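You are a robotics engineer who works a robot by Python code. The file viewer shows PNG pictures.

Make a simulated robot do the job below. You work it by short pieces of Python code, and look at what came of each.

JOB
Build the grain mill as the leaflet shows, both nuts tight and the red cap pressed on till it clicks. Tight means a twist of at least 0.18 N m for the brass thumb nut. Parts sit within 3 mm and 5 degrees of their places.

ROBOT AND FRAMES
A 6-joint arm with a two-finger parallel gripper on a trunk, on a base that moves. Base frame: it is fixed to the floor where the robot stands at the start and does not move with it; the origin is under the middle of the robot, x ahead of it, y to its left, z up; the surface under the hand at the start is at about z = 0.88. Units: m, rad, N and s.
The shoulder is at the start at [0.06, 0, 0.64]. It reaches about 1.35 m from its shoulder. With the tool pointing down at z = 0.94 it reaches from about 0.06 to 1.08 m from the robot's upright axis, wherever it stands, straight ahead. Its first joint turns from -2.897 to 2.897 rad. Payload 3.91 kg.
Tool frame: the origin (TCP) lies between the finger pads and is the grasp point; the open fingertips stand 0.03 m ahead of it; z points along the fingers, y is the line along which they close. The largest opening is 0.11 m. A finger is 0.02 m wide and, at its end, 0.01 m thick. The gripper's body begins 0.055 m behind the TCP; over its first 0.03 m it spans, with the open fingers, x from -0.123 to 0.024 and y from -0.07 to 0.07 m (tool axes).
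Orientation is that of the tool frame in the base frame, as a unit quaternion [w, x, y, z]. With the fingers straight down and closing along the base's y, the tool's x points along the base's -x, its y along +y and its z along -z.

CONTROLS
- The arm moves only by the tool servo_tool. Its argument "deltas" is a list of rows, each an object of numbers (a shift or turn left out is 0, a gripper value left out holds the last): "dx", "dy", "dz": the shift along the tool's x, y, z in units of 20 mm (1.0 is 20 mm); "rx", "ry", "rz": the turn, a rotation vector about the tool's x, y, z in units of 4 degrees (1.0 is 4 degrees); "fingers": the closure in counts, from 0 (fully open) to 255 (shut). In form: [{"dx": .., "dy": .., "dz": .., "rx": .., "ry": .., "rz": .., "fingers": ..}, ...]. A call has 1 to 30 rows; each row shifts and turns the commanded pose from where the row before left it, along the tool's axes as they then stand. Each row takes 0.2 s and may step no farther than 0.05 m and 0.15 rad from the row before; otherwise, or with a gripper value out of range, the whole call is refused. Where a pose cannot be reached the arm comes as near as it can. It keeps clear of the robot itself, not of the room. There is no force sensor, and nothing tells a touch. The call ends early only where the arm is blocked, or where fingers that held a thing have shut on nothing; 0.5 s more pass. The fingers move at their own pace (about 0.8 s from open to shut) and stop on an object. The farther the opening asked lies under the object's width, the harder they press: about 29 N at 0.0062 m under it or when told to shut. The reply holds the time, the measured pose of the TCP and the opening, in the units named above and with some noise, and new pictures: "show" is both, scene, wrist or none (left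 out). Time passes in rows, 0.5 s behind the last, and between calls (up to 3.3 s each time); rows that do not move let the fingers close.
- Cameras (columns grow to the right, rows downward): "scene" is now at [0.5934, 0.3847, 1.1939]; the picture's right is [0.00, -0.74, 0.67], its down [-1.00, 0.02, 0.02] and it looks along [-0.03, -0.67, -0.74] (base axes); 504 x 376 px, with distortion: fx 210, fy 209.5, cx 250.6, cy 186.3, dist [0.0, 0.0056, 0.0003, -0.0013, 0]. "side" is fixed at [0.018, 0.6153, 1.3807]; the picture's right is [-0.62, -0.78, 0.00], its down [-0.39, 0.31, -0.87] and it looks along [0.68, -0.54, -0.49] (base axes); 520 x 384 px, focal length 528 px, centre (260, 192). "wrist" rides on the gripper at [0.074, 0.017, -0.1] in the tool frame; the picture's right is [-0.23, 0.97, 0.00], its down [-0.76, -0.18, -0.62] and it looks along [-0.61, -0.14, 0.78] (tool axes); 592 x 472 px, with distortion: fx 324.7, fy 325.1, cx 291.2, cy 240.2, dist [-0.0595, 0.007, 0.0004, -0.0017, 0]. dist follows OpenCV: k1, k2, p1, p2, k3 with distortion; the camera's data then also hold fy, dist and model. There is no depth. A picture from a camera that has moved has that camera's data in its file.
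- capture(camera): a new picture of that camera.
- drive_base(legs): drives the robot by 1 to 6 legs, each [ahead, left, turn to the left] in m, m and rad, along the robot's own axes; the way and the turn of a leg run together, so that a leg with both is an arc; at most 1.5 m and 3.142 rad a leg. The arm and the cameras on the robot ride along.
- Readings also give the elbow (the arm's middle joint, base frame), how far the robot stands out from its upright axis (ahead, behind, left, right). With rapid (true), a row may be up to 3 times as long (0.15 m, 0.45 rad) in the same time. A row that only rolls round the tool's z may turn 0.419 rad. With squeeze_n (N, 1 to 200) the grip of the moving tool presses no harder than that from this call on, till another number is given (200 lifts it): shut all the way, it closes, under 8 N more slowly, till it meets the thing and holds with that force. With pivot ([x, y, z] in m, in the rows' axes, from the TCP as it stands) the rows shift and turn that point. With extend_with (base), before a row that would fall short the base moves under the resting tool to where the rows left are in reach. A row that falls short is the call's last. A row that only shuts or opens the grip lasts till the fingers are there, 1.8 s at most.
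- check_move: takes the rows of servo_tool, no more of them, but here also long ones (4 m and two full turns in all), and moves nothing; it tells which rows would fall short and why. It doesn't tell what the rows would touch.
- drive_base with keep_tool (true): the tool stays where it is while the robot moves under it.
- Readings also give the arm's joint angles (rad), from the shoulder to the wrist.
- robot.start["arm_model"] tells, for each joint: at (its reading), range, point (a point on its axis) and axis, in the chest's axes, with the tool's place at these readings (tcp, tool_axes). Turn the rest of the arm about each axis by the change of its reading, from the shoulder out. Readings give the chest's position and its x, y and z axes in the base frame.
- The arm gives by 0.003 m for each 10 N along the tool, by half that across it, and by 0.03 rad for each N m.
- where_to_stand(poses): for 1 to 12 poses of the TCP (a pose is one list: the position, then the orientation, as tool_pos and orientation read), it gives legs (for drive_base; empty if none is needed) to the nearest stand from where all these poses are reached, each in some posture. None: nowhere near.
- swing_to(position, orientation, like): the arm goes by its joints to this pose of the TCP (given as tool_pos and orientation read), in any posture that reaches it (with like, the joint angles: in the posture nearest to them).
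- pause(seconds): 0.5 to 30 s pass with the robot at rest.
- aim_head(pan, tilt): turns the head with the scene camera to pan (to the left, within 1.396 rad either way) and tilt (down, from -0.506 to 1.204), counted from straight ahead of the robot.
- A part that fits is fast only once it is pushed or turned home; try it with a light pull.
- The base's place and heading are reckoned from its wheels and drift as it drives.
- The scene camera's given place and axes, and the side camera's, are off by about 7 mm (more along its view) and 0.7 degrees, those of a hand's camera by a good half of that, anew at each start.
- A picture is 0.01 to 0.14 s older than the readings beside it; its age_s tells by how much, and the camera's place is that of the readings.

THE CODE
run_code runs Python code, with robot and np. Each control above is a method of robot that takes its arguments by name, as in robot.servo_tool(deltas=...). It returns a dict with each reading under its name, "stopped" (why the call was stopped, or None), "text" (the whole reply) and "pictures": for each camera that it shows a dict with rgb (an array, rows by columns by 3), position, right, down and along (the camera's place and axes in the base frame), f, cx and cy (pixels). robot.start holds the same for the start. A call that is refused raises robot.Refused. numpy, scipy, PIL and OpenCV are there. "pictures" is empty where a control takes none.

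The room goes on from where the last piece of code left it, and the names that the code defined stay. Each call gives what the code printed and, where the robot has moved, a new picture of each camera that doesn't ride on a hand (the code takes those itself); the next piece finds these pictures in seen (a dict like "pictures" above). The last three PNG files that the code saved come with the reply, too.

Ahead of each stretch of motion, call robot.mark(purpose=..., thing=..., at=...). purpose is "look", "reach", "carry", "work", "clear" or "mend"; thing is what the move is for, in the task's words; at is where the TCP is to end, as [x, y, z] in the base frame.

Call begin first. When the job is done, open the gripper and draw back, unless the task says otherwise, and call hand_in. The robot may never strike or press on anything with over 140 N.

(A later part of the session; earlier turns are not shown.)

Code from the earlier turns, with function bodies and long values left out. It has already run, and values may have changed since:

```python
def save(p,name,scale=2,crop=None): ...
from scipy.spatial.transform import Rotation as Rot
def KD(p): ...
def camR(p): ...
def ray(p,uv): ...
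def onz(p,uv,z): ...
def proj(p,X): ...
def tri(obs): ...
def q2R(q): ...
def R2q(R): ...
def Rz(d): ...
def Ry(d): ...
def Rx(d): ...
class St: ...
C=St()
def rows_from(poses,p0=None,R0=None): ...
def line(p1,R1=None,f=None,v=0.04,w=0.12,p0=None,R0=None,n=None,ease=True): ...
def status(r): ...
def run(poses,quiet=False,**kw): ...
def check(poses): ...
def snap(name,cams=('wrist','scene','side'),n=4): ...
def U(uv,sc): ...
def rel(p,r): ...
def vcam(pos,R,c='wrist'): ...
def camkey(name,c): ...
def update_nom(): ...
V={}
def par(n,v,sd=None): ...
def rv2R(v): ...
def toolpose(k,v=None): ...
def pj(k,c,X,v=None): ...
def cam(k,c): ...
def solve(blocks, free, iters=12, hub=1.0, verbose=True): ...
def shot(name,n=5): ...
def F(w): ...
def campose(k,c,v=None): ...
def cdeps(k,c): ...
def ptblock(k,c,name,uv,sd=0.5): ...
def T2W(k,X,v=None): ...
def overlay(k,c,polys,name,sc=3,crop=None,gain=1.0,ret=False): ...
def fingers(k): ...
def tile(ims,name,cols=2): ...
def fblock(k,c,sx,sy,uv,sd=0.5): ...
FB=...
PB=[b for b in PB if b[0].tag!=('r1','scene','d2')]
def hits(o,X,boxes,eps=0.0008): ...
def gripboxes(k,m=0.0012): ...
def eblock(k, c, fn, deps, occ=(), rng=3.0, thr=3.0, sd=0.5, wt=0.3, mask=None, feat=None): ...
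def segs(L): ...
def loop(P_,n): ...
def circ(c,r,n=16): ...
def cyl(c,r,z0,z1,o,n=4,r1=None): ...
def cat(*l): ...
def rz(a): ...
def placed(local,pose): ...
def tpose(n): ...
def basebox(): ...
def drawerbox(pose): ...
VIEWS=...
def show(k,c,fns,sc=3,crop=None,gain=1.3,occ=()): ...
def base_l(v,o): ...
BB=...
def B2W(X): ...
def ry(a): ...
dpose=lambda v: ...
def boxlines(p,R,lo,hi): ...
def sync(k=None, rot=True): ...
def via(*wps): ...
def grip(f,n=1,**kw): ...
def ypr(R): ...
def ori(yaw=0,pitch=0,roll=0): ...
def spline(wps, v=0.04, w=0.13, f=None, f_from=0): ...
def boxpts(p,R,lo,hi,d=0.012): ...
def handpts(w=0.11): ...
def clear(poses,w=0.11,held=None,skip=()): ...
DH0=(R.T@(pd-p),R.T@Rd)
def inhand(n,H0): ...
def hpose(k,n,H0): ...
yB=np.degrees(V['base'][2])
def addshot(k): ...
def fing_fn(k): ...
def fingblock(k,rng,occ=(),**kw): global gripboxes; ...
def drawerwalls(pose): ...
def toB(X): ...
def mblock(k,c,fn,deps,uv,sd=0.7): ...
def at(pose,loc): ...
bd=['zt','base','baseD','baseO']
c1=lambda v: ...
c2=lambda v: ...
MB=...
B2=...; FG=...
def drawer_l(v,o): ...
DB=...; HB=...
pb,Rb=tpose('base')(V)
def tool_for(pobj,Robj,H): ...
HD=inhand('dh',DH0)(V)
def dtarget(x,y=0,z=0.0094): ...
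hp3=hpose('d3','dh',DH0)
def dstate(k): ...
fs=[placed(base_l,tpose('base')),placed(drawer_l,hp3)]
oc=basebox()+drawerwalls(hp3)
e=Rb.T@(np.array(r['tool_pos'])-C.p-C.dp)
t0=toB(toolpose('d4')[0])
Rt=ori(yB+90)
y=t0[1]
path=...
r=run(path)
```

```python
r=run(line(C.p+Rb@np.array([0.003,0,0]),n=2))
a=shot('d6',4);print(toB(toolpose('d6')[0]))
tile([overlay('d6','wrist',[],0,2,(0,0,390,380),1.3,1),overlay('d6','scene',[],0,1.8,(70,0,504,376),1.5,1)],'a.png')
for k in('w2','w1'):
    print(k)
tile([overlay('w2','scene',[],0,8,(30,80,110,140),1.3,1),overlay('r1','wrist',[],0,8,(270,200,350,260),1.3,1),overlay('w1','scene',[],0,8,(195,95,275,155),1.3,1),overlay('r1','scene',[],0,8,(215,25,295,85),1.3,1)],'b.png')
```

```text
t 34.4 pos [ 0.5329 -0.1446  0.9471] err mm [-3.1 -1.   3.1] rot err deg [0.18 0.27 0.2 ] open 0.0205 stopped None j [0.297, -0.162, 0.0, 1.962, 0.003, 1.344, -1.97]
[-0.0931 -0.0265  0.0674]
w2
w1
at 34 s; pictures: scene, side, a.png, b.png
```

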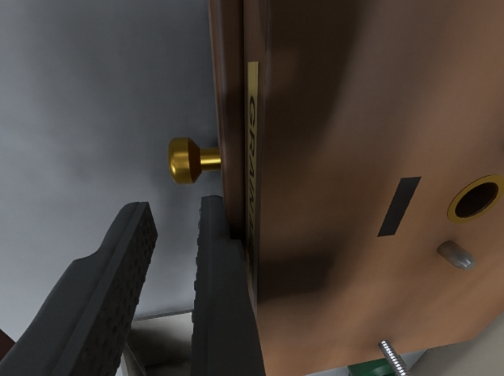

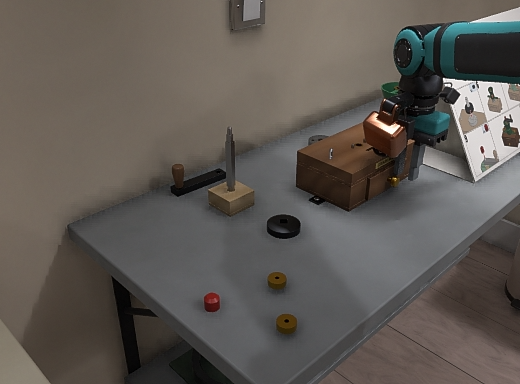

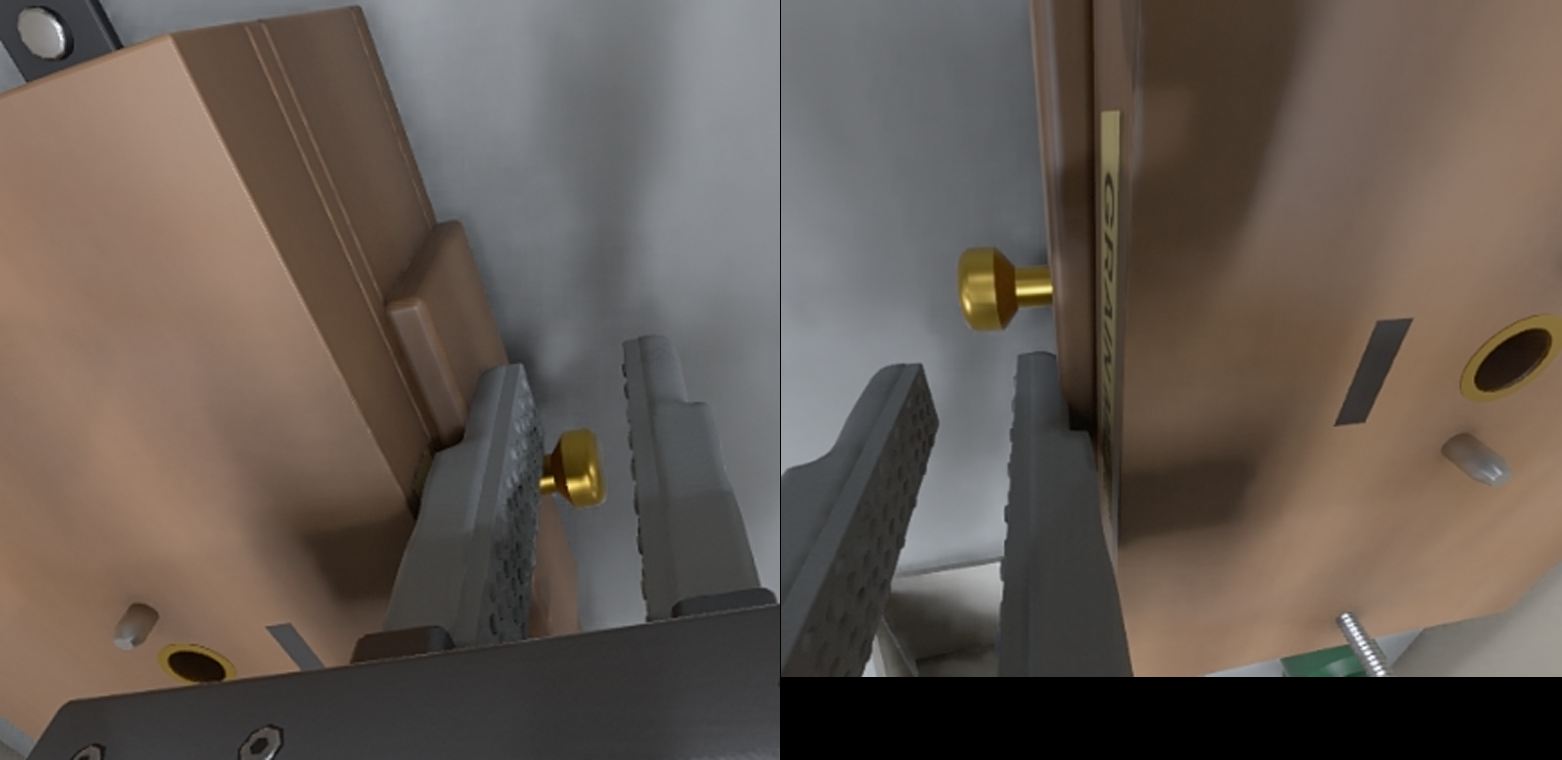

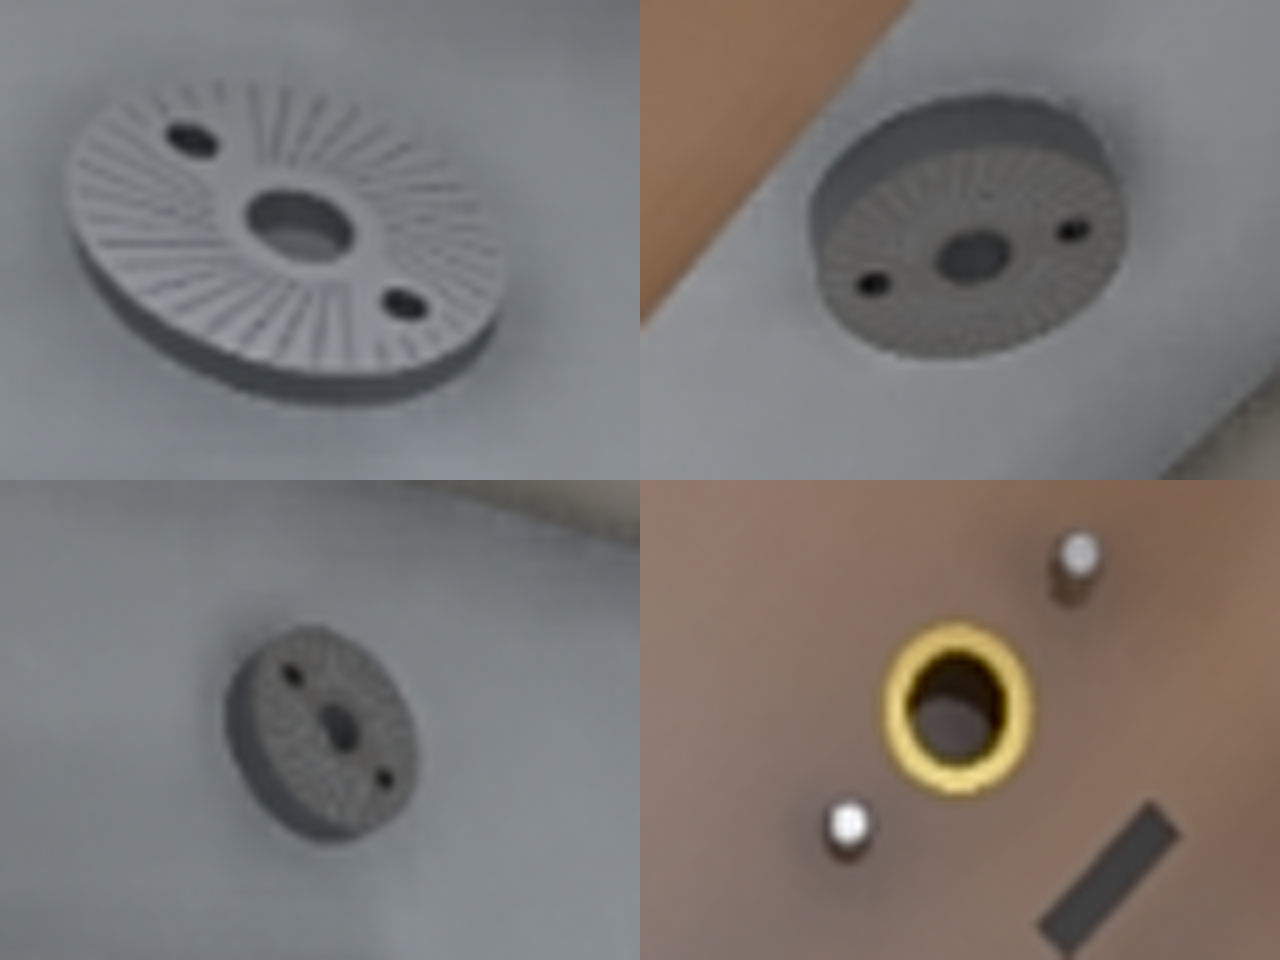

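```python
par('slot',[-0.0280,-0.0220,0.010,0.009],0.003);par('pinL',[0,0.0185,0.003],0.003);par('pinR',[0,-0.0185,0.003],0.003);par('studL',[0,0.0853,0.0025],0.003);par('studR',[0,-0.0853,0.0025],0.003)
def top_l(v,o):
    h=v['baseD'][2];x0,x1,w,ro=v['slot']
    return cat(segs(loop([(x0,w,h),(x1,w,h),(x1,-w,h),(x0,-w,h)],[2,6])),circ((0,0,h),ro,16),circ((0,0,h),v['baseH'][0],12))
def pins_l(v,o):
    h=v['baseD'][2]
    return cat(*[cyl(v[n],v[n][2],h+z0,h+z1,o,m) for n,z0,z1,m in(('pinL',.0005,.006,3),('pinR',.0005,.006,3),('studL',.002,.017,5),('studR',.002,.017,5))])
def chroma(im):
    im=im+8;return (400*(im[...,0]-im[...,2])/im.sum(2))[...,None]
def chroma2(im): return (im[...,0]-im[...,2])[...,None]
bp=tpose('base');bd=['zt','base','baseD','baseO','baseH'];bd2=bd+['slot'];bd3=['zt','base','baseD','pinL','pinR','studL','studR']
for k in('d4','d5','d6'): V['h_'+k][:]=V['h_d2']
VW=[('w1','wrist'),('w1','scene'),('w2','wrist'),('w2','scene'),('r1','wrist'),('r1','scene'),('d5','wrist'),('d5','scene'),('d6','wrist'),('d6','scene')]
def drawerhome(): return [(*bp(V),(-.1,-.062,0),(-.064,.062,.056))]
for rng in(3,2,1.5):
    B3=[eblock(k,c,placed(base_l,bp),bd,basebox()+drawerhome(),rng,wt=0.15) for k,c in VW[6:]]+[fingblock(k,2,wt=.1) for k in('d5',)]
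    TB=[eblock(k,c,placed(top_l,bp),bd2,basebox(),rng if k[0]=='d' else 1) for k,c in VW]+[eblock(k,c,placed(pins_l,bp),bd3,basebox(),rng if k[0]=='d' else 1.5,feat=chroma2) for k,c in VW]
    sd=solve(PB+FB+BB+DB+HB+B2+FG+MB+B3+TB,list(V),iters=3)
for n_ in ['c_wrist','c_scene1','zt','base','baseD','baseH','slot','pinL','pinR','studL','studR','s_d5','s_d6','h_d5']: print(n_,V[n_],sd[n_])
h1=tri([(cam('w2','scene'),U((191,141),8)+[30,80]),(cam('r1','wrist'),U((432,231),8)+[270,200]),(cam('w1','scene'),U((292,194),8)+[195,95])])
h2=tri([(cam('w2','scene'),U((404,305),8)+[30,80]),(cam('r1','wrist'),U((232,284),8)+[270,200]),(cam('w1','scene'),U((384,298),8)+[195,95])])
print(h1,h2,np.linalg.norm(h1[0]-h2[0]),np.degrees(np.arctan2(*(h1[0]-h2[0])[1::-1])))
fs=[placed(f_,bp) for f_ in(base_l,top_l,pins_l)];oc=basebox()+drawerhome()
tile([show('d6','wrist',fs,5,(20,260,176,380),occ=oc),show('d6','scene',fs,3.6,(290,165,504,376),occ=oc),show('r1','wrist',fs,3.6,(150,90,366,280),occ=oc),show('r1','scene',fs,5,(160,10,316,140),occ=oc)],'a.png')
```

```text
n 2373 rms 1.18 med 0.42
n 2362 rms 0.93 med 0.39
n 2354 rms 0.88 med 0.39
c_wrist [-0.0014 -0.0008  0.0047  0.0025  0.0014 -0.0017] [0.0002 0.0002 0.0004 0.0007 0.001  0.0008]
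c_scene1 [-0.0036 -0.0043 -0.0169 -0.0103 -0.006  -0.0053] [0.0003 0.0003 0.0004 0.0031 0.0031 0.0009]
zt [0.8795] [0.0005]
base [ 0.6233 -0.1084  0.101 ] [0.0002 0.0002 0.0011]
baseD [0.0649 0.1048 0.0773] [0.0001 0.0001 0.0002]
baseH [0.0062 0.085  0.0025 0.0185 0.0027] [0.0001 1.     1.     1.     1.    ]
slot [-0.0284 -0.0229  0.0098  0.0085] [0.0001 0.0002 0.0002 0.0001]
pinL [-0.0001  0.0189  0.0026] [0.0003 0.0004 0.0002]
pinR [-0.     -0.0191  0.0028] [0.0002 0.0001 0.0001]
studL [-0.0005  0.0852  0.0026] [0.0002 0.0002 0.0001]
studR [-0.0003 -0.0851  0.0025] [0.0003 0.0003 0.0001]
s_d5 [-0.0001 -0.0004 -0.0005 -0.0002  0.0002 -0.0001] [0.0002 0.0002 0.0002 0.0007 0.0008 0.0008]
s_d6 [-0.0002  0.0003 -0.0003  0.0001  0.0001 -0.    ] [0.0002 0.0002 0.0002 0.0008 0.0008 0.0008]
h_d5 [ 0.0003 -0.0044] [0.0031 0.0031]
(array([ 0.7979, -0.157 ,  0.8915]), [array([ 0.1, -0.2]), array([ 0.2, -0.2]), array([0.1, 0.2])]) (array([ 0.7746, -0.187 ,  0.8914]), [array([ 0.1, -0.1]), array([ 0.3, -0.1]), array([0.1, 0.2])]) 0.037985113336331686 52.19730127632661
at 34 s; pictures: a.png
```

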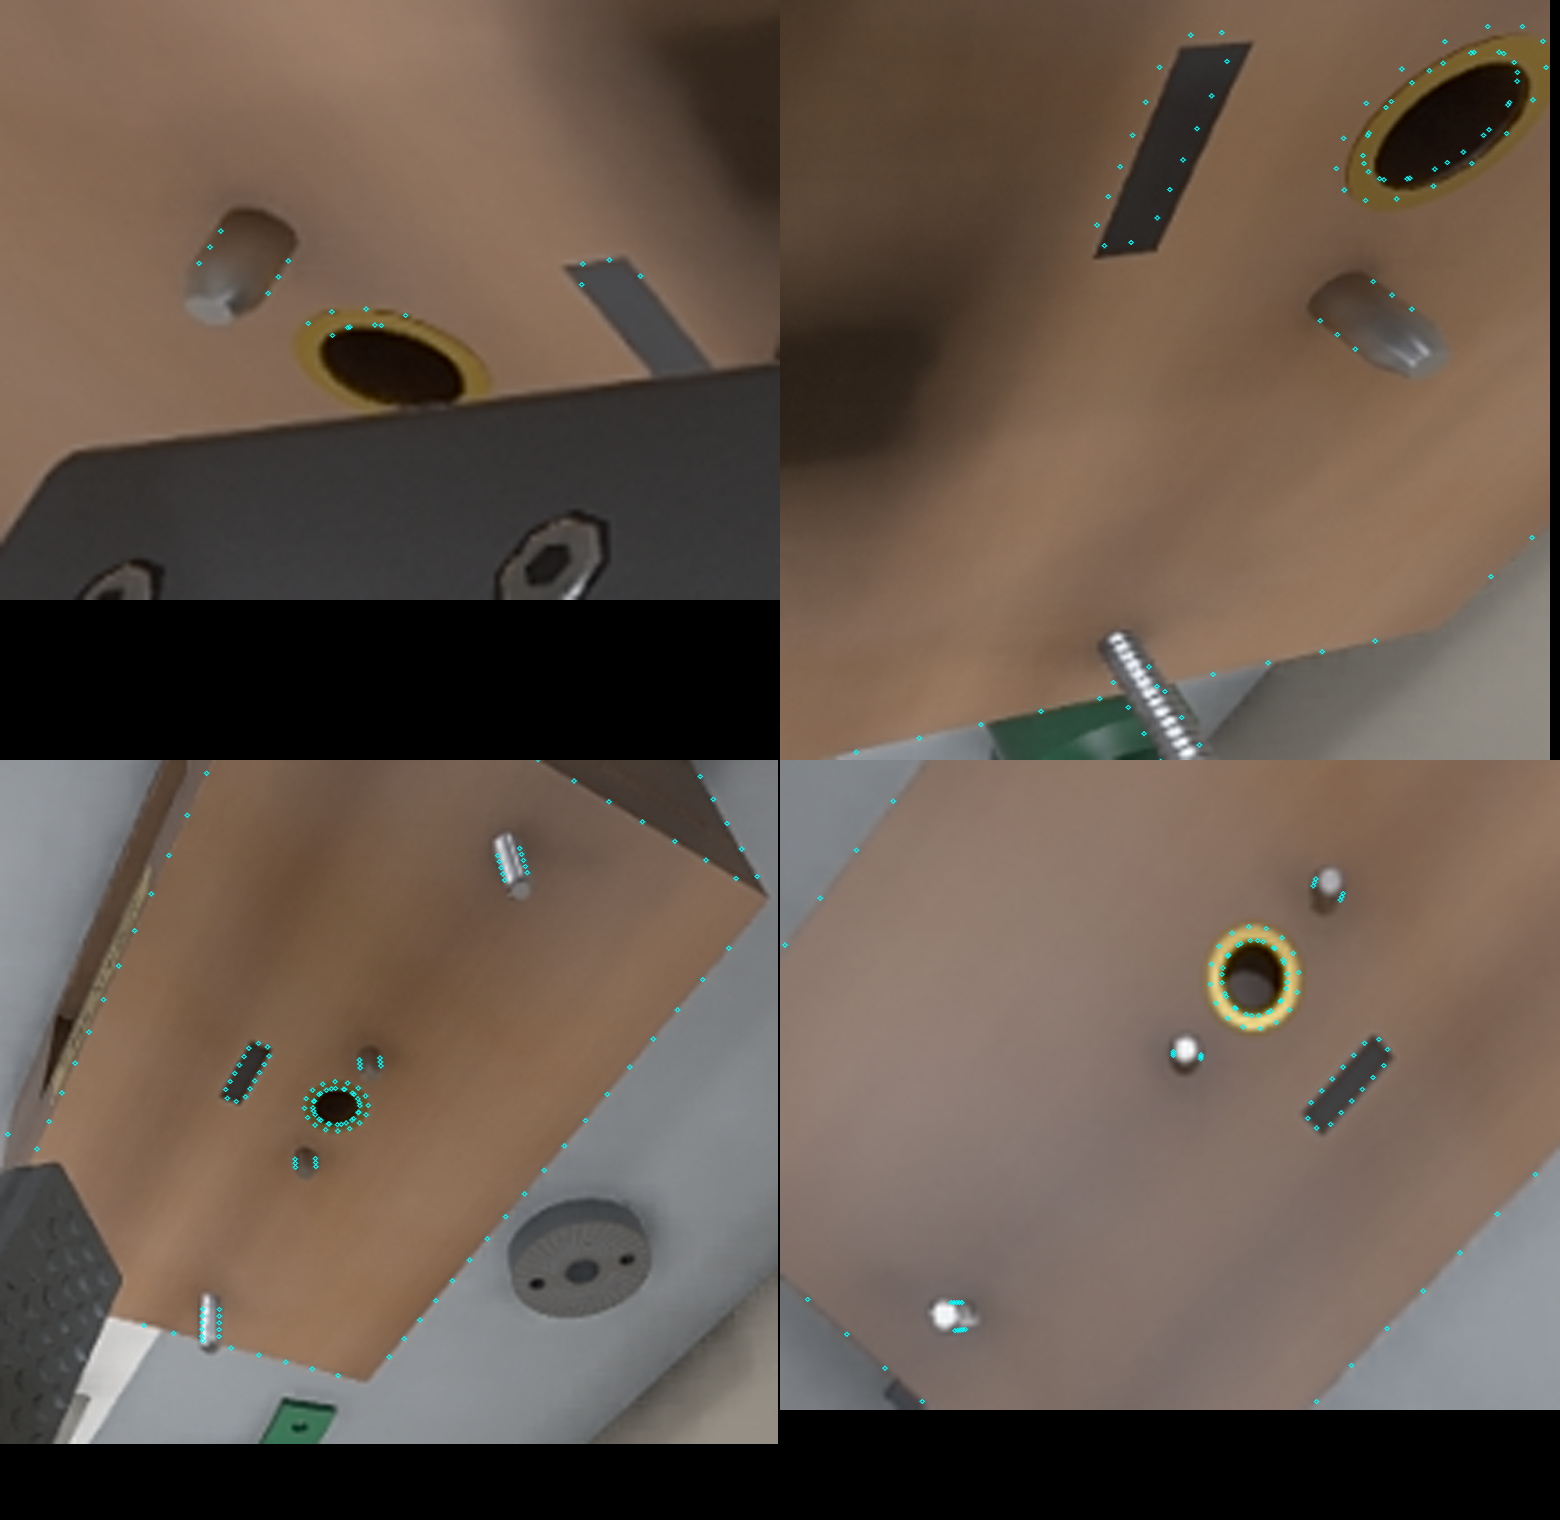

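```python
par('decal',0.0006,0.0005)
def top_l(v,o):
    h=v['baseD'][2]+v['decal'][0];x0,x1,w,ro=v['slot']
    return cat(segs(loop([(x0,w,h),(x1,w,h),(x1,-w,h),(x0,-w,h)],[2,6])),circ((0,0,h),ro,16),circ((0,0,h),v['baseH'][0],12))
def base_l(v,o):
    a,b,h=v['baseD'];cs=[(-a,b),(a,b),(a,-b),(-a,-b)]
    return segs(loop([(x,y,h) for x,y in cs],[12,18])+loop([(x,y,0) for x,y in cs],[6,8])+[((x,y,0),(x,y,h),5) for x,y in cs])
bd2=bd+['slot','decal']
for rng in(3,1.5):
    B3=[eblock(k,c,placed(base_l,bp),bd,basebox()+drawerhome(),rng,wt=0.15) for k,c in VW[6:]]+[fingblock(k,2,wt=.1) for k in('d5',)]
    TB=[eblock(k,c,placed(top_l,bp),bd2,basebox(),rng if k[0]=='d' else 1) for k,c in VW]+[eblock(k,c,placed(pins_l,bp),bd3,basebox(),1.5,feat=chroma2) for k,c in VW]
    BB=[eblock(k,c,placed(base_l,bp),bd,basebox(),1.5) for k,c in VIEWS]
    ALL=PB+FB+BB+DB+HB+B2+FG+MB+B3+TB
    sd=solve(ALL,list(V),iters=3)
for n_ in ['c_wrist','c_scene1','zt','base','baseD','slot','decal','pinL','pinR','studL','studR']: print(n_,V[n_],sd[n_])
GS=(h1[0]+h2[0])/2
C.dp=np.array([-0.0015,0,0.0015]);C.dR=np.eye(3)
p0=C.p+C.dp
path=spline([[p0[0]-0.012,p0[1]-0.001,p0[2]+0.012,96],[0.535,-0.147,1.02,96],[0.66,-0.16,1.05,96],[GS[0],GS[1],0.985,96]],f=F(0.078),f_from=4)
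clear(path[:4],0.022);clear(path[4:],0.078)
robot.mark(purpose='reach',thing='grey stone',at=[GS[0],GS[1],0.911])
r=run(path);a=shot('g0')
tile([overlay('g0','wrist',[],0,1.5,(0,0,520,380),1.3,1),overlay('g0','scene',[],0,1.5,None,1.3,1)],'a.png')
```

```text
n 2173 rms 1.05 med 0.41
n 2165 rms 0.84 med 0.36
c_wrist [-0.0013 -0.0008  0.0046  0.0027  0.0016 -0.0022] [0.0002 0.0002 0.0004 0.0007 0.001  0.0008]
c_scene1 [-0.0038 -0.0042 -0.0167 -0.01   -0.0049 -0.0059] [0.0003 0.0003 0.0004 0.0031 0.0031 0.0009]
zt [0.8794] [0.0005]
base [ 0.6233 -0.1085  0.1017] [0.0002 0.0002 0.0012]
baseD [0.0648 0.1048 0.0772] [0.0001 0.0001 0.0002]
slot [-0.0287 -0.0229  0.0098  0.0086] [0.0001 0.0001 0.0001 0.0001]
decal [0.0007] [0.0001]
pinL [-0.0002  0.0189  0.0027] [0.0003 0.0004 0.0002]
pinR [-0.0001 -0.019   0.0027] [0.0002 0.0001 0.0001]
studL [-0.0005  0.0852  0.0026] [0.0002 0.0002 0.0001]
studR [-0.0004 -0.0851  0.0025] [0.0003 0.0003 0.0001]
4 rows; {('fing', 'base'): (0.009, 0)}
7 rows; {('cam', 'leaflet'): (0.0182, 0), ('fing', 'base'): (0.0271, 4), ('body', 'wall'): (0.0182, 6), ('head', 'wall'): (0.0257, 6), ('fing', 'wall'): (0.0313, 6), ('wrist', 'wall'): (0.0329, 6)}
t 37.1 pos [ 0.7875 -0.1728  0.9856] err mm [-0.2 -0.8  2.1] rot err deg [-0.09  0.24 -0.16] open 0.0787 stopped None j [0.234, 0.253, 0.0, 1.415, -0.002, 1.471, -1.908]
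at 37 s; pictures: scene, side, a.png
```

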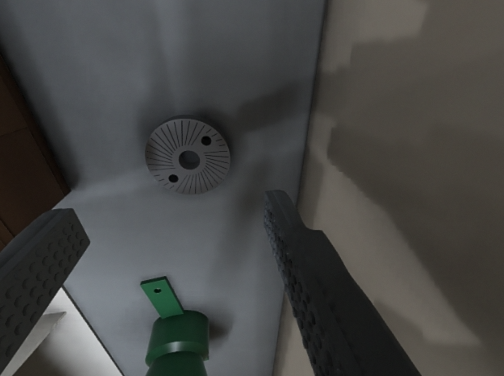

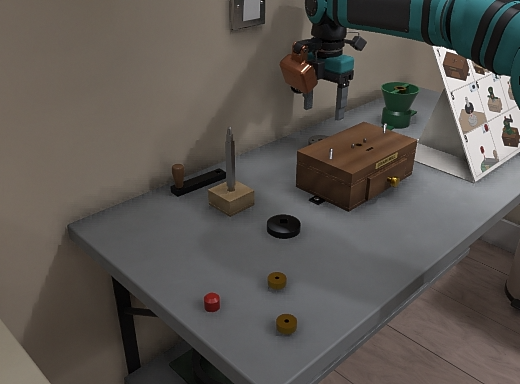

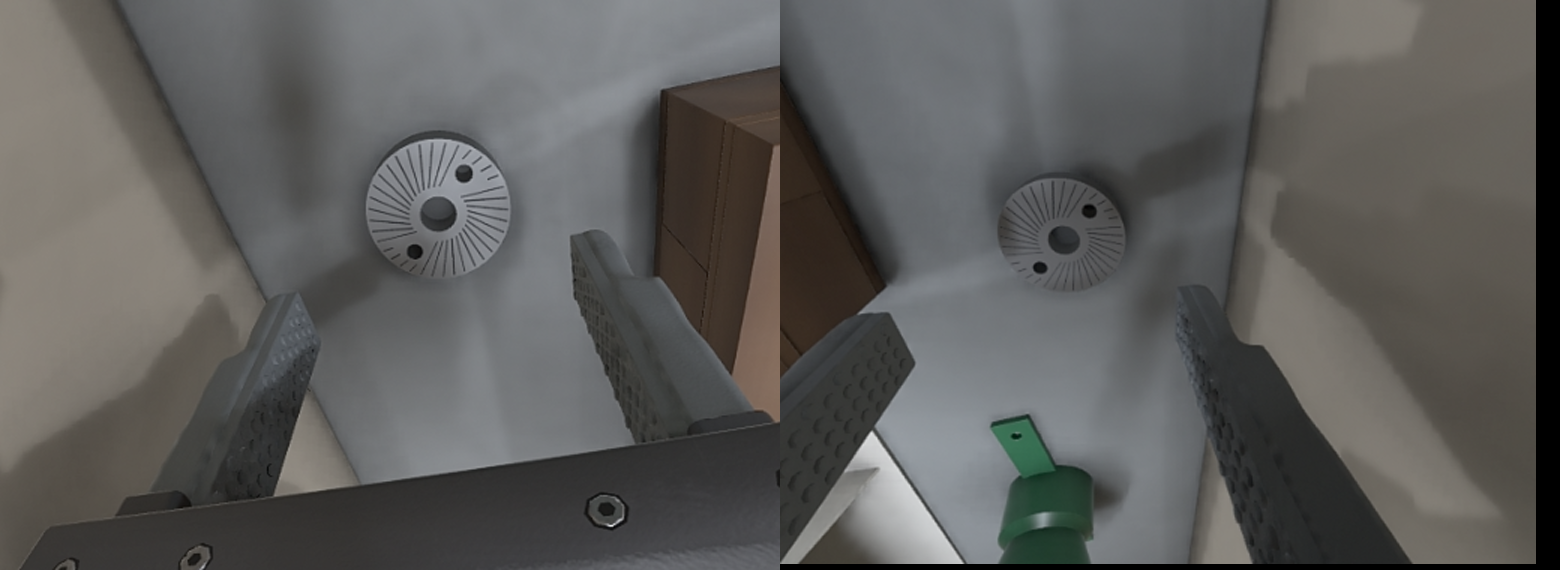

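```python
par('grey',[GS[0],GS[1],np.radians(52.2-90)]);par('greyD',[0.029,0.012,0.0072,0.0035,0.019],0.003)
def grey_l(v,o,rim=True):
    R_,h,rc,rp,d=v['greyD']
    L=[circ((0,0,h),rc,20),circ((0,d,h),rp,14),circ((0,-d,h),rp,14)]
    if rim: L.append(circ((0,0,h),R_,24))
    return cat(*L)
gp=tpose('grey');V['h_g0'][:]=0
for rng in(5,2): solve([fingblock('g0',rng)],['h_g0','o_g0'],hub=rng/1.5)
GV=[('g0','wrist'),('g0','scene'),('r1','wrist'),('w2','scene')]
for rng in(4,2,1.5):
    GB=[eblock(k,c,placed(grey_l,gp),['zt','grey','greyD'],(),rng if k=='g0' else 1.2) for k,c in GV]+[fingblock('g0',1.5,wt=.15)]+[eblock('g0',c,placed(base_l,bp),bd,basebox(),rng,wt=0.15) for c in('wrist','scene')]
    sd=solve(ALL+GB,list(V),iters=3)
ALL+=GB
for n_ in ['c_wrist','c_scene1','zt','base','grey','greyD','s_g0','h_g0']: print(n_,V[n_],sd[n_])
tile([show('g0','wrist',[placed(grey_l,gp)],6,(230,80,355,195)),show('g0','scene',[placed(grey_l,gp)],6,(125,100,250,215))],'a.png')
sync('g0');G=np.r_[V['grey'][:2],V['zt']+0.0325]
path=via((G+[0,0,0.014],ori(96),dict(v=0.02)));clear(path,0.078)
```

```text
n 39 rms 3.52 med 0.86
n 45 rms 1.28 med 0.52
n 2517 rms 0.9 med 0.35
n 2511 rms 0.83 med 0.35
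n 2511 rms 0.83 med 0.35
c_wrist [-0.0013 -0.0007  0.0046  0.0028  0.0015 -0.0019] [0.0002 0.0002 0.0004 0.0007 0.0009 0.0007]
c_scene1 [-0.0039 -0.0041 -0.0167 -0.0103 -0.0052 -0.0056] [0.0002 0.0002 0.0004 0.0029 0.0029 0.0008]
zt [0.8794] [0.0005]
base [ 0.6233 -0.1086  0.1011] [0.0002 0.0002 0.0011]
grey [ 0.7865 -0.1722 -0.6665] [0.0003 0.0003 0.0058]
greyD [0.029  0.0122 0.0073 0.0033 0.019 ] [0.0001 0.0003 0.0001 0.0001 0.0001]
s_g0 [-0.      0.0002 -0.      0.      0.0001 -0.0001] [0.0003 0.0003 0.0003 0.0008 0.0008 0.0008]
h_g0 [-0.0033 -0.0041] [0.0028 0.0029]
4 rows; {('fing', 'wall'): (0.0306, 0), ('body', 'wall'): (0.0173, 0), ('head', 'wall'): (0.0249, 0), ('wrist', 'wall'): (0.0317, 0), ('fing', 'base'): (0.0347, 3), ('fing', 'table'): (0.0165, 3), ('body', 'base'): (0.0323, 3)}
at 37 s; pictures: a.png
```

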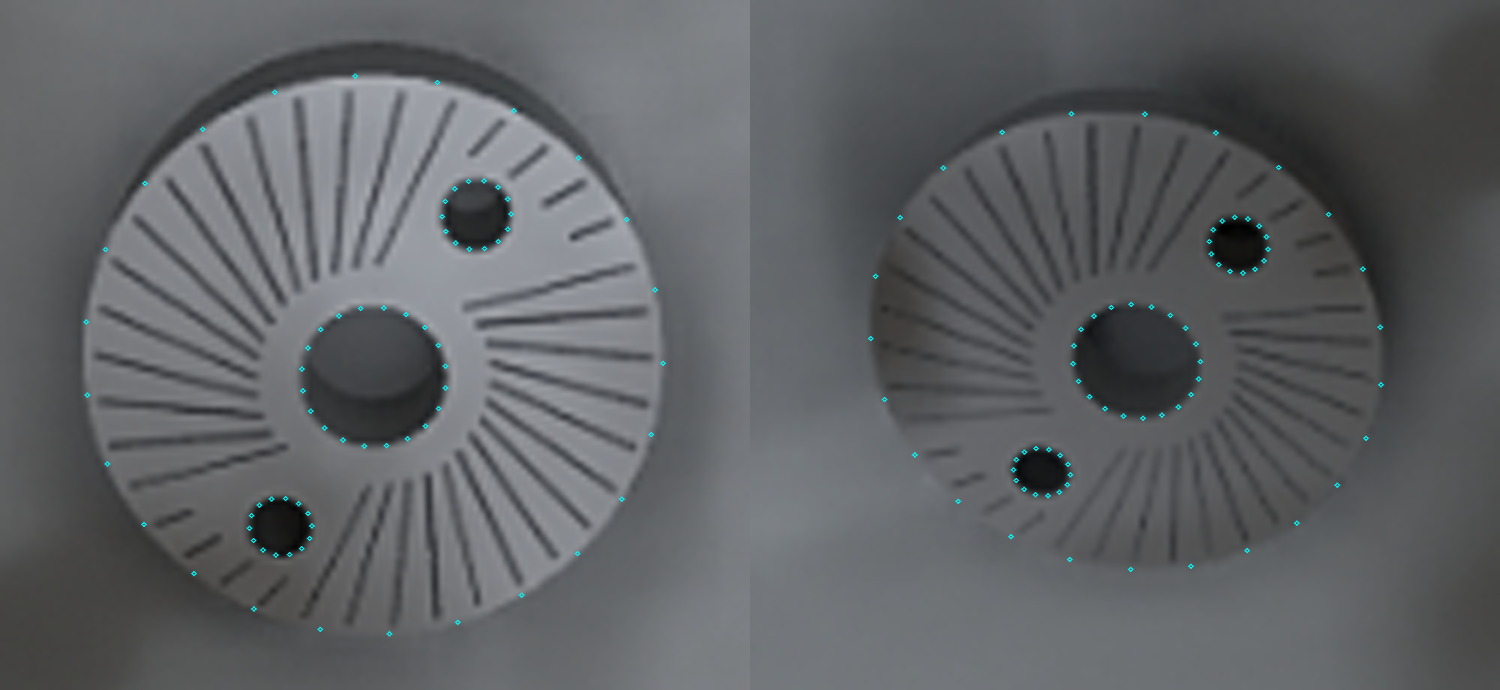

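```python
r=run(path);sync()
r=run(via((G-[0,0,0.0005],ori(96),dict(v=0.008))))
r=grip(255);a=shot('g1',3);sync('g1')
p,R=toolpose('g1');pg,Rg=gp(V);GH0=(R.T@(pg-p),R.T@Rg);par('gh',np.zeros(6),[0.003]*3+[0.03]*3);print(GH0[0])
pb,Rb=bp(V);HT=V['baseD'][2]
E,RE=tool_for(B2W([0,0,HT+0.022]),Rb,GH0);ye=ypr(RE)[0];print(E,ypr(RE))
path=spline([[G[0]-0.002,G[1],0.97,96],[0.745,-0.157,1.025,106],[0.66,-0.12,1.035,ye-5],[*E,ye]],v=0.03)
clear(path,0.058,boxpts(*GH0,(-.025,-.025,0),(.025,.025,.012)))
if 0.053<r['opening']<0.06:
    robot.mark(purpose='carry',thing='grey stone',at=(E-[0,0,0.022]).tolist())
    r=run(path);a=shot('g2')
    tile([overlay('g2','wrist',[],0,1.5,(0,0,520,380),1.3,1),overlay('g2','scene',[],0,1.5,None,1.3,1)],'a.png')
```

```text
t 38.4 pos [ 0.7855 -0.1725  0.9257] err mm [-1.6 -1.3  1.6] rot err deg [-0.3   0.33 -0.27] open 0.0787 stopped None j [0.234, 0.26, 0.0, 1.517, -0.002, 1.361, -1.908]
t 39.2 pos [ 0.7867 -0.171   0.9116] err mm [-1.4 -0.1  1.7] rot err deg [ 0.29 -0.05 -0.43] open 0.0787 stopped None j [0.236, 0.262, 0.0, 1.539, 0.01, 1.333, -1.911]
t 40.3 pos [ 0.7865 -0.1712  0.9115] err mm [-1.6 -0.3  1.6] rot err deg [ 0.04  0.02 -0.27] open 0.0568 stopped None j [0.234, 0.262, 0.0, 1.539, 0.007, 1.332, -1.911]
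[0.0006 0.0003 0.0323]
[ 0.6231 -0.1082  1.0109] [139.9501   0.271   -0.344 ]
12 rows; {('fing', 'table'): (0.0136, 0), ('body', 'base'): (0.0301, 0), ('body', 'wall'): (0.0183, 0), ('head', 'wall'): (0.0258, 0), ('wrist', 'wall'): (0.0334, 0), ('held', 'table'): (0.0115, 0), ('fing', 'base'): (0.0241, 11), ('held', 'base'): (0.0216, 11)}
t 43.3 pos [ 0.6233 -0.1078  1.009 ] err mm [-1.3 -0.5 -0.1] rot err deg [-0.03 -0.09 -0.23] open 0.0568 stopped None j [0.192, -0.044, 0.0, 1.73, -0.002, 1.45, -2.637]
at 43 s; pictures: scene, side, a.png
```

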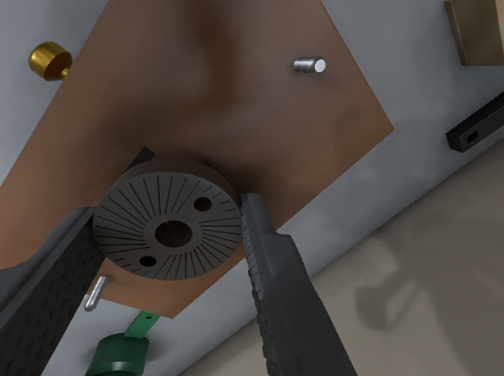

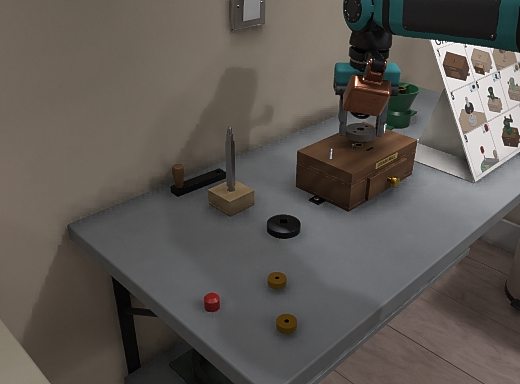

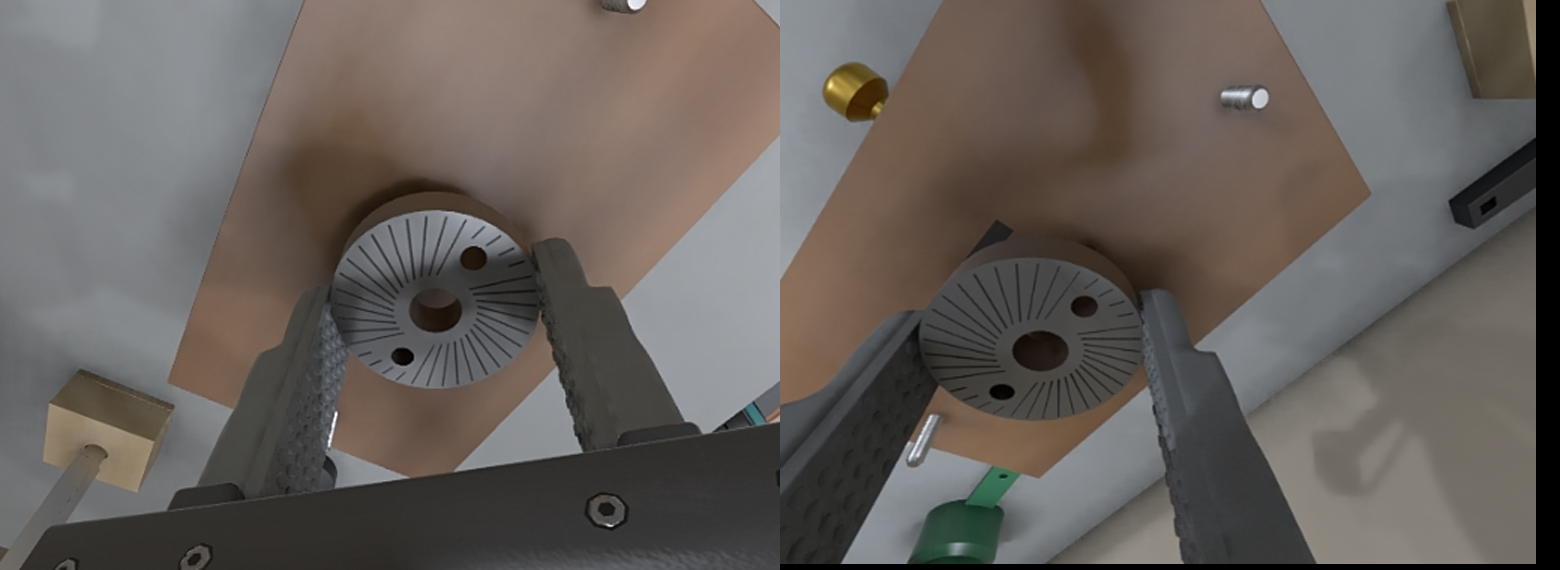

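```python
def baseblocks(k,rng,occ=(),wt=0.3):
    occ=basebox()+drawerhome()+list(occ)
    return [eblock(k,c,placed(base_l,bp),bd,occ,rng,wt=wt,thr=5) for c in('wrist','scene')]+[eblock(k,c,placed(pins_l,bp),bd3,occ,rng,feat=chroma2,wt=wt) for c in('wrist','scene')]
def ostate(pose,label=''):
    p,R=pose(V);pb,Rb=bp(V);print(label,'in base mm',np.round((toB(p)-[0,0,V['baseD'][2]])*1000,2),'rot xyz deg',np.round(Rot.from_matrix(Rb.T@R).as_euler('XYZ',degrees=True),2))
def greybox(pose): return [(pose(V)[0],pose(V)[1]@Rz(a_),(-.031,-.013,0),(.031,.013,.0115)) for a_ in(0,45,90,135)]
def fitgrey(k,full=False):
    hp=hpose(k,'gh',GH0)
    for rng in(5,3,1.5,1.5):
        bl=[eblock(k,c,placed(grey_l,hp),['gh','greyD','s_'+k],(),rng) for c in('wrist','scene')]+baseblocks(k,rng,greybox(hp))+[fingblock(k,rng,greybox(hp),wt=.1)]
        solve(bl,['gh','s_'+k,'h_'+k,'o_'+k],hub=rng/1.5,verbose=rng<2)
    ostate(hp)
    if full:
        ALL.extend(bl);solve(ALL,list(V),iters=3);ostate(hp)
    print(V['gh'],V['s_'+k],V['h_'+k])
    fs=[placed(base_l,bp),placed(pins_l,bp),placed(grey_l,hp)];oc=basebox()+greybox(hp)
    tile([show(k,'wrist',fs,2.2,(100,0,455,340),occ=oc),show(k,'scene',fs,2.2,(50,0,405,340),occ=oc)],'a.png')
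fitgrey('g2',True)
for n_ in ['c_wrist','c_scene1','zt','base','baseD','studL','studR']: print(n_,V[n_])
```

```text
n 228 rms 1.09 med 0.47
n 222 rms 0.96 med 0.45
 in base mm [-0.41 -0.4  21.51] rot xyz deg [-0.22  0.19  0.06]
n 2733 rms 0.84 med 0.34
 in base mm [-0.34 -0.52 21.45] rot xyz deg [-0.38  0.21  0.09]
[ 0.0003 -0.0002 -0.0007 -0.0004 -0.0053  0.0017] [-0.0007 -0.0003  0.     -0.0002 -0.0001  0.0005] [ 0.0005 -0.0035]
c_wrist [-0.0014 -0.0007  0.0048  0.0028  0.0014 -0.002 ]
c_scene1 [-0.004  -0.0041 -0.0167 -0.0111 -0.0052 -0.0056]
zt [0.8793]
base [ 0.6235 -0.1085  0.1003]
baseD [0.0649 0.1048 0.0772]
studL [-0.0004  0.085   0.0025]
studR [-0.0002 -0.0852  0.0026]
at 43 s; pictures: a.png
```

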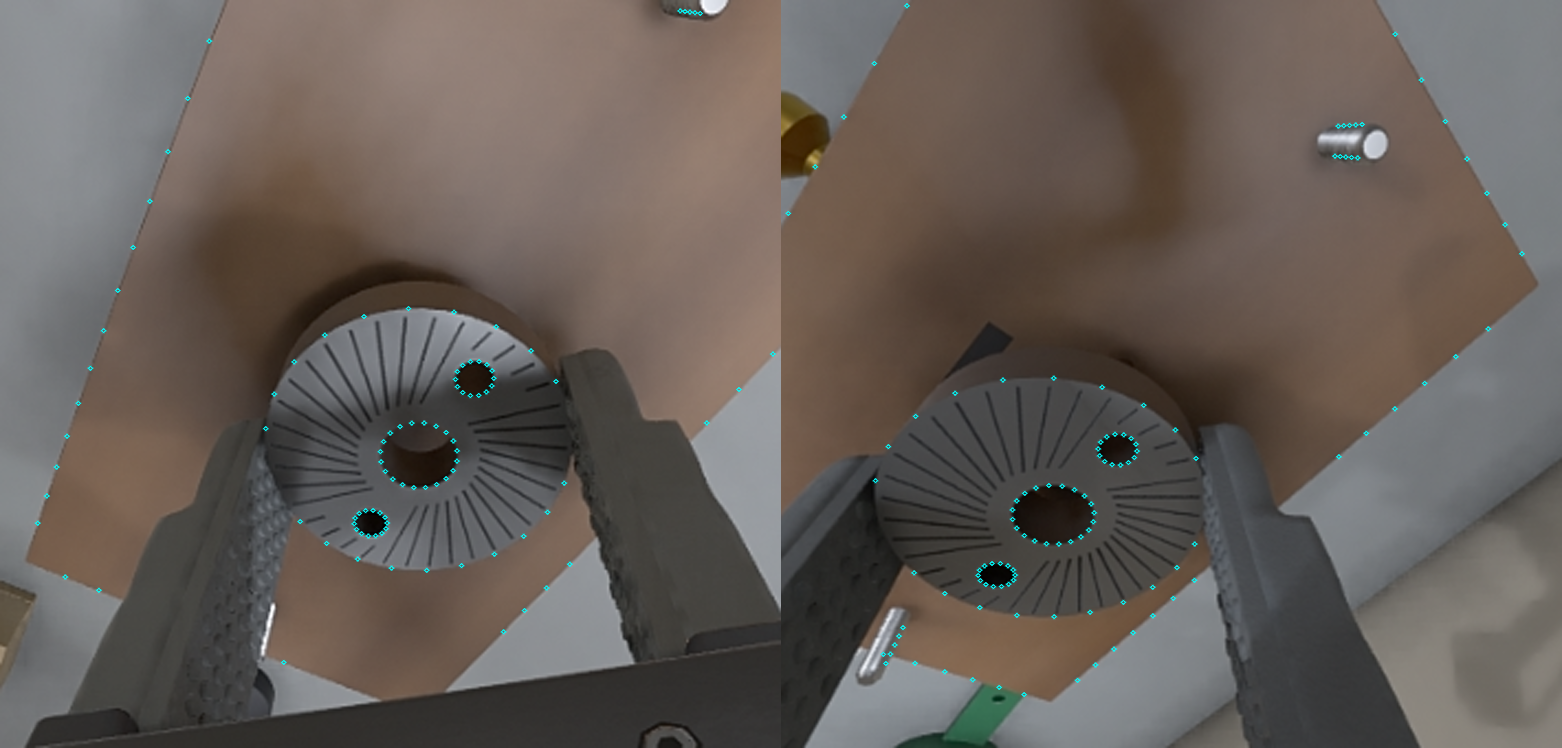

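```python
def relmove(d,n=None,R=None,**kw):
    return run(line(C.p+bp(V)[1]@np.array(d),R,n=n,v=0.006),**kw)
def opos(k,n,H0): return toB(hpose(k,n,H0)(V)[0])-[0,0,V['baseD'][2]]
r=relmove(np.array([0,0,0.0115])-opos('g2','gh',GH0))
a=shot('g3',4);V['h_g3'][:]=V['h_g2'];fitgrey('g3')
e=opos('g3','gh',GH0)
if np.linalg.norm(e[:2])<0.0009:
    r=relmove(np.array([0,0,0.0])-e,n=3)
    a=shot('g4',4);V['h_g4'][:]=V['h_g3'];fitgrey('g4')
```

```text
t 44.1 pos [ 0.6243 -0.1089  1.0014] err mm [-0.6 -2.1  2.3] rot err deg [-0.03 -0.09 -0.23] open 0.0568 stopped None j [0.192, -0.04, 0.0, 1.744, -0.002, 1.435, -2.637]
n 229 rms 1.02 med 0.28
n 221 rms 0.69 med 0.26
 in base mm [ 0.77 -1.11 11.69] rot xyz deg [-0.32  0.19  0.08]
[ 0.0003 -0.0002 -0.0006  0.0003 -0.0048  0.0024] [-0.0008  0.0003 -0.0003 -0.0001 -0.0003  0.0003] [ 0.0005 -0.0041]
at 44 s; pictures: scene, side, a.png
```

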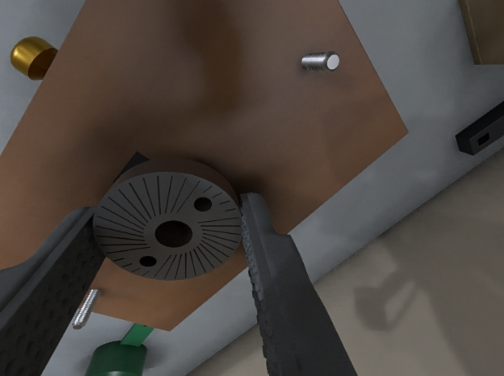

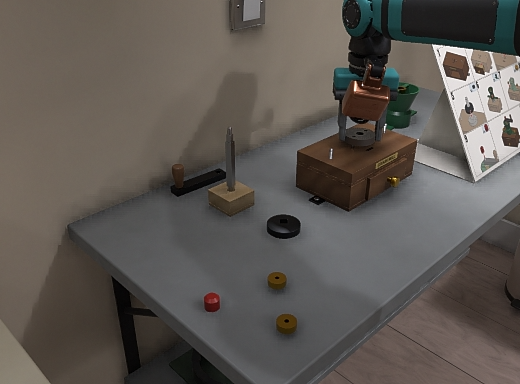

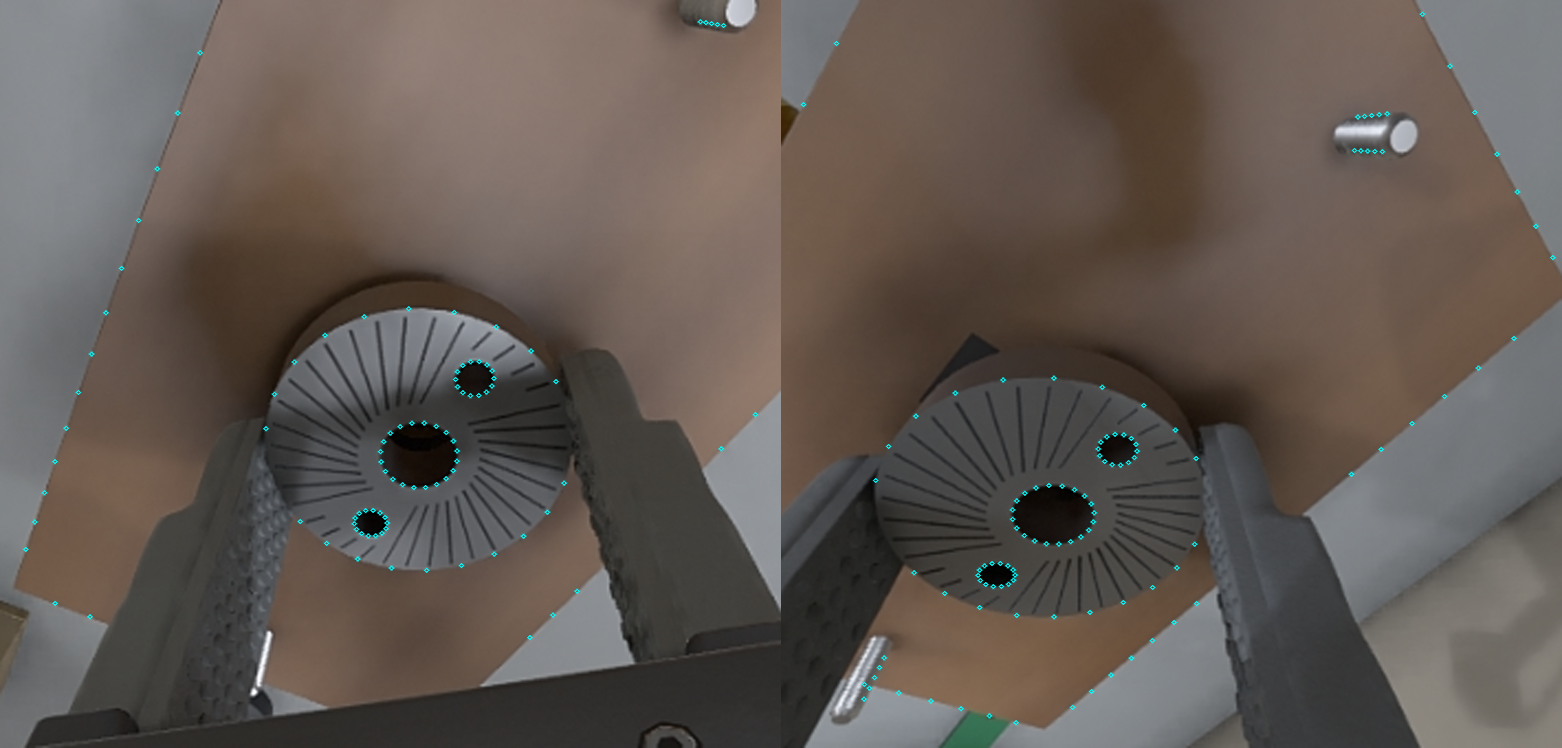

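```python
Rb=bp(V)[1]
r=run(line(C.p+Rb@np.array([-0.0007,0.0011,-0.001]),n=1)+line(C.p+Rb@np.array([-0.0007,0.0011,-0.004]),n=1))
a=shot('g4',4);V['h_g4'][:]=V['h_g3'];fitgrey('g4')
e=opos('g4','gh',GH0)
if np.linalg.norm(e[:2])<0.0011 and e[2]<0.0085:
    r=relmove(np.array([0,0,-e[2]-0.0003]),n=2)
    a=shot('g5',4);V['h_g5'][:]=V['h_g3'];fitgrey('g5')
```

```text
t 45.0 pos [ 0.6225 -0.1069  0.9988] err mm [-1.6 -1.2  3.7] rot err deg [-0.07 -0.2  -0.23] open 0.0568 stopped None j [0.187, -0.044, 0.0, 1.752, -0.002, 1.428, -2.632]
n 223 rms 0.84 med 0.24
n 220 rms 0.56 med 0.25
 in base mm [-0.01  1.89  9.33] rot xyz deg [-0.33  0.04  0.06]
[ 0.0002 -0.0002 -0.0006  0.0011 -0.0051  0.0019] [-0.0002  0.0003 -0.0006 -0.0001 -0.0003  0.0004] [ 0.0007 -0.0042]
at 45 s; pictures: scene, side, a.png
```

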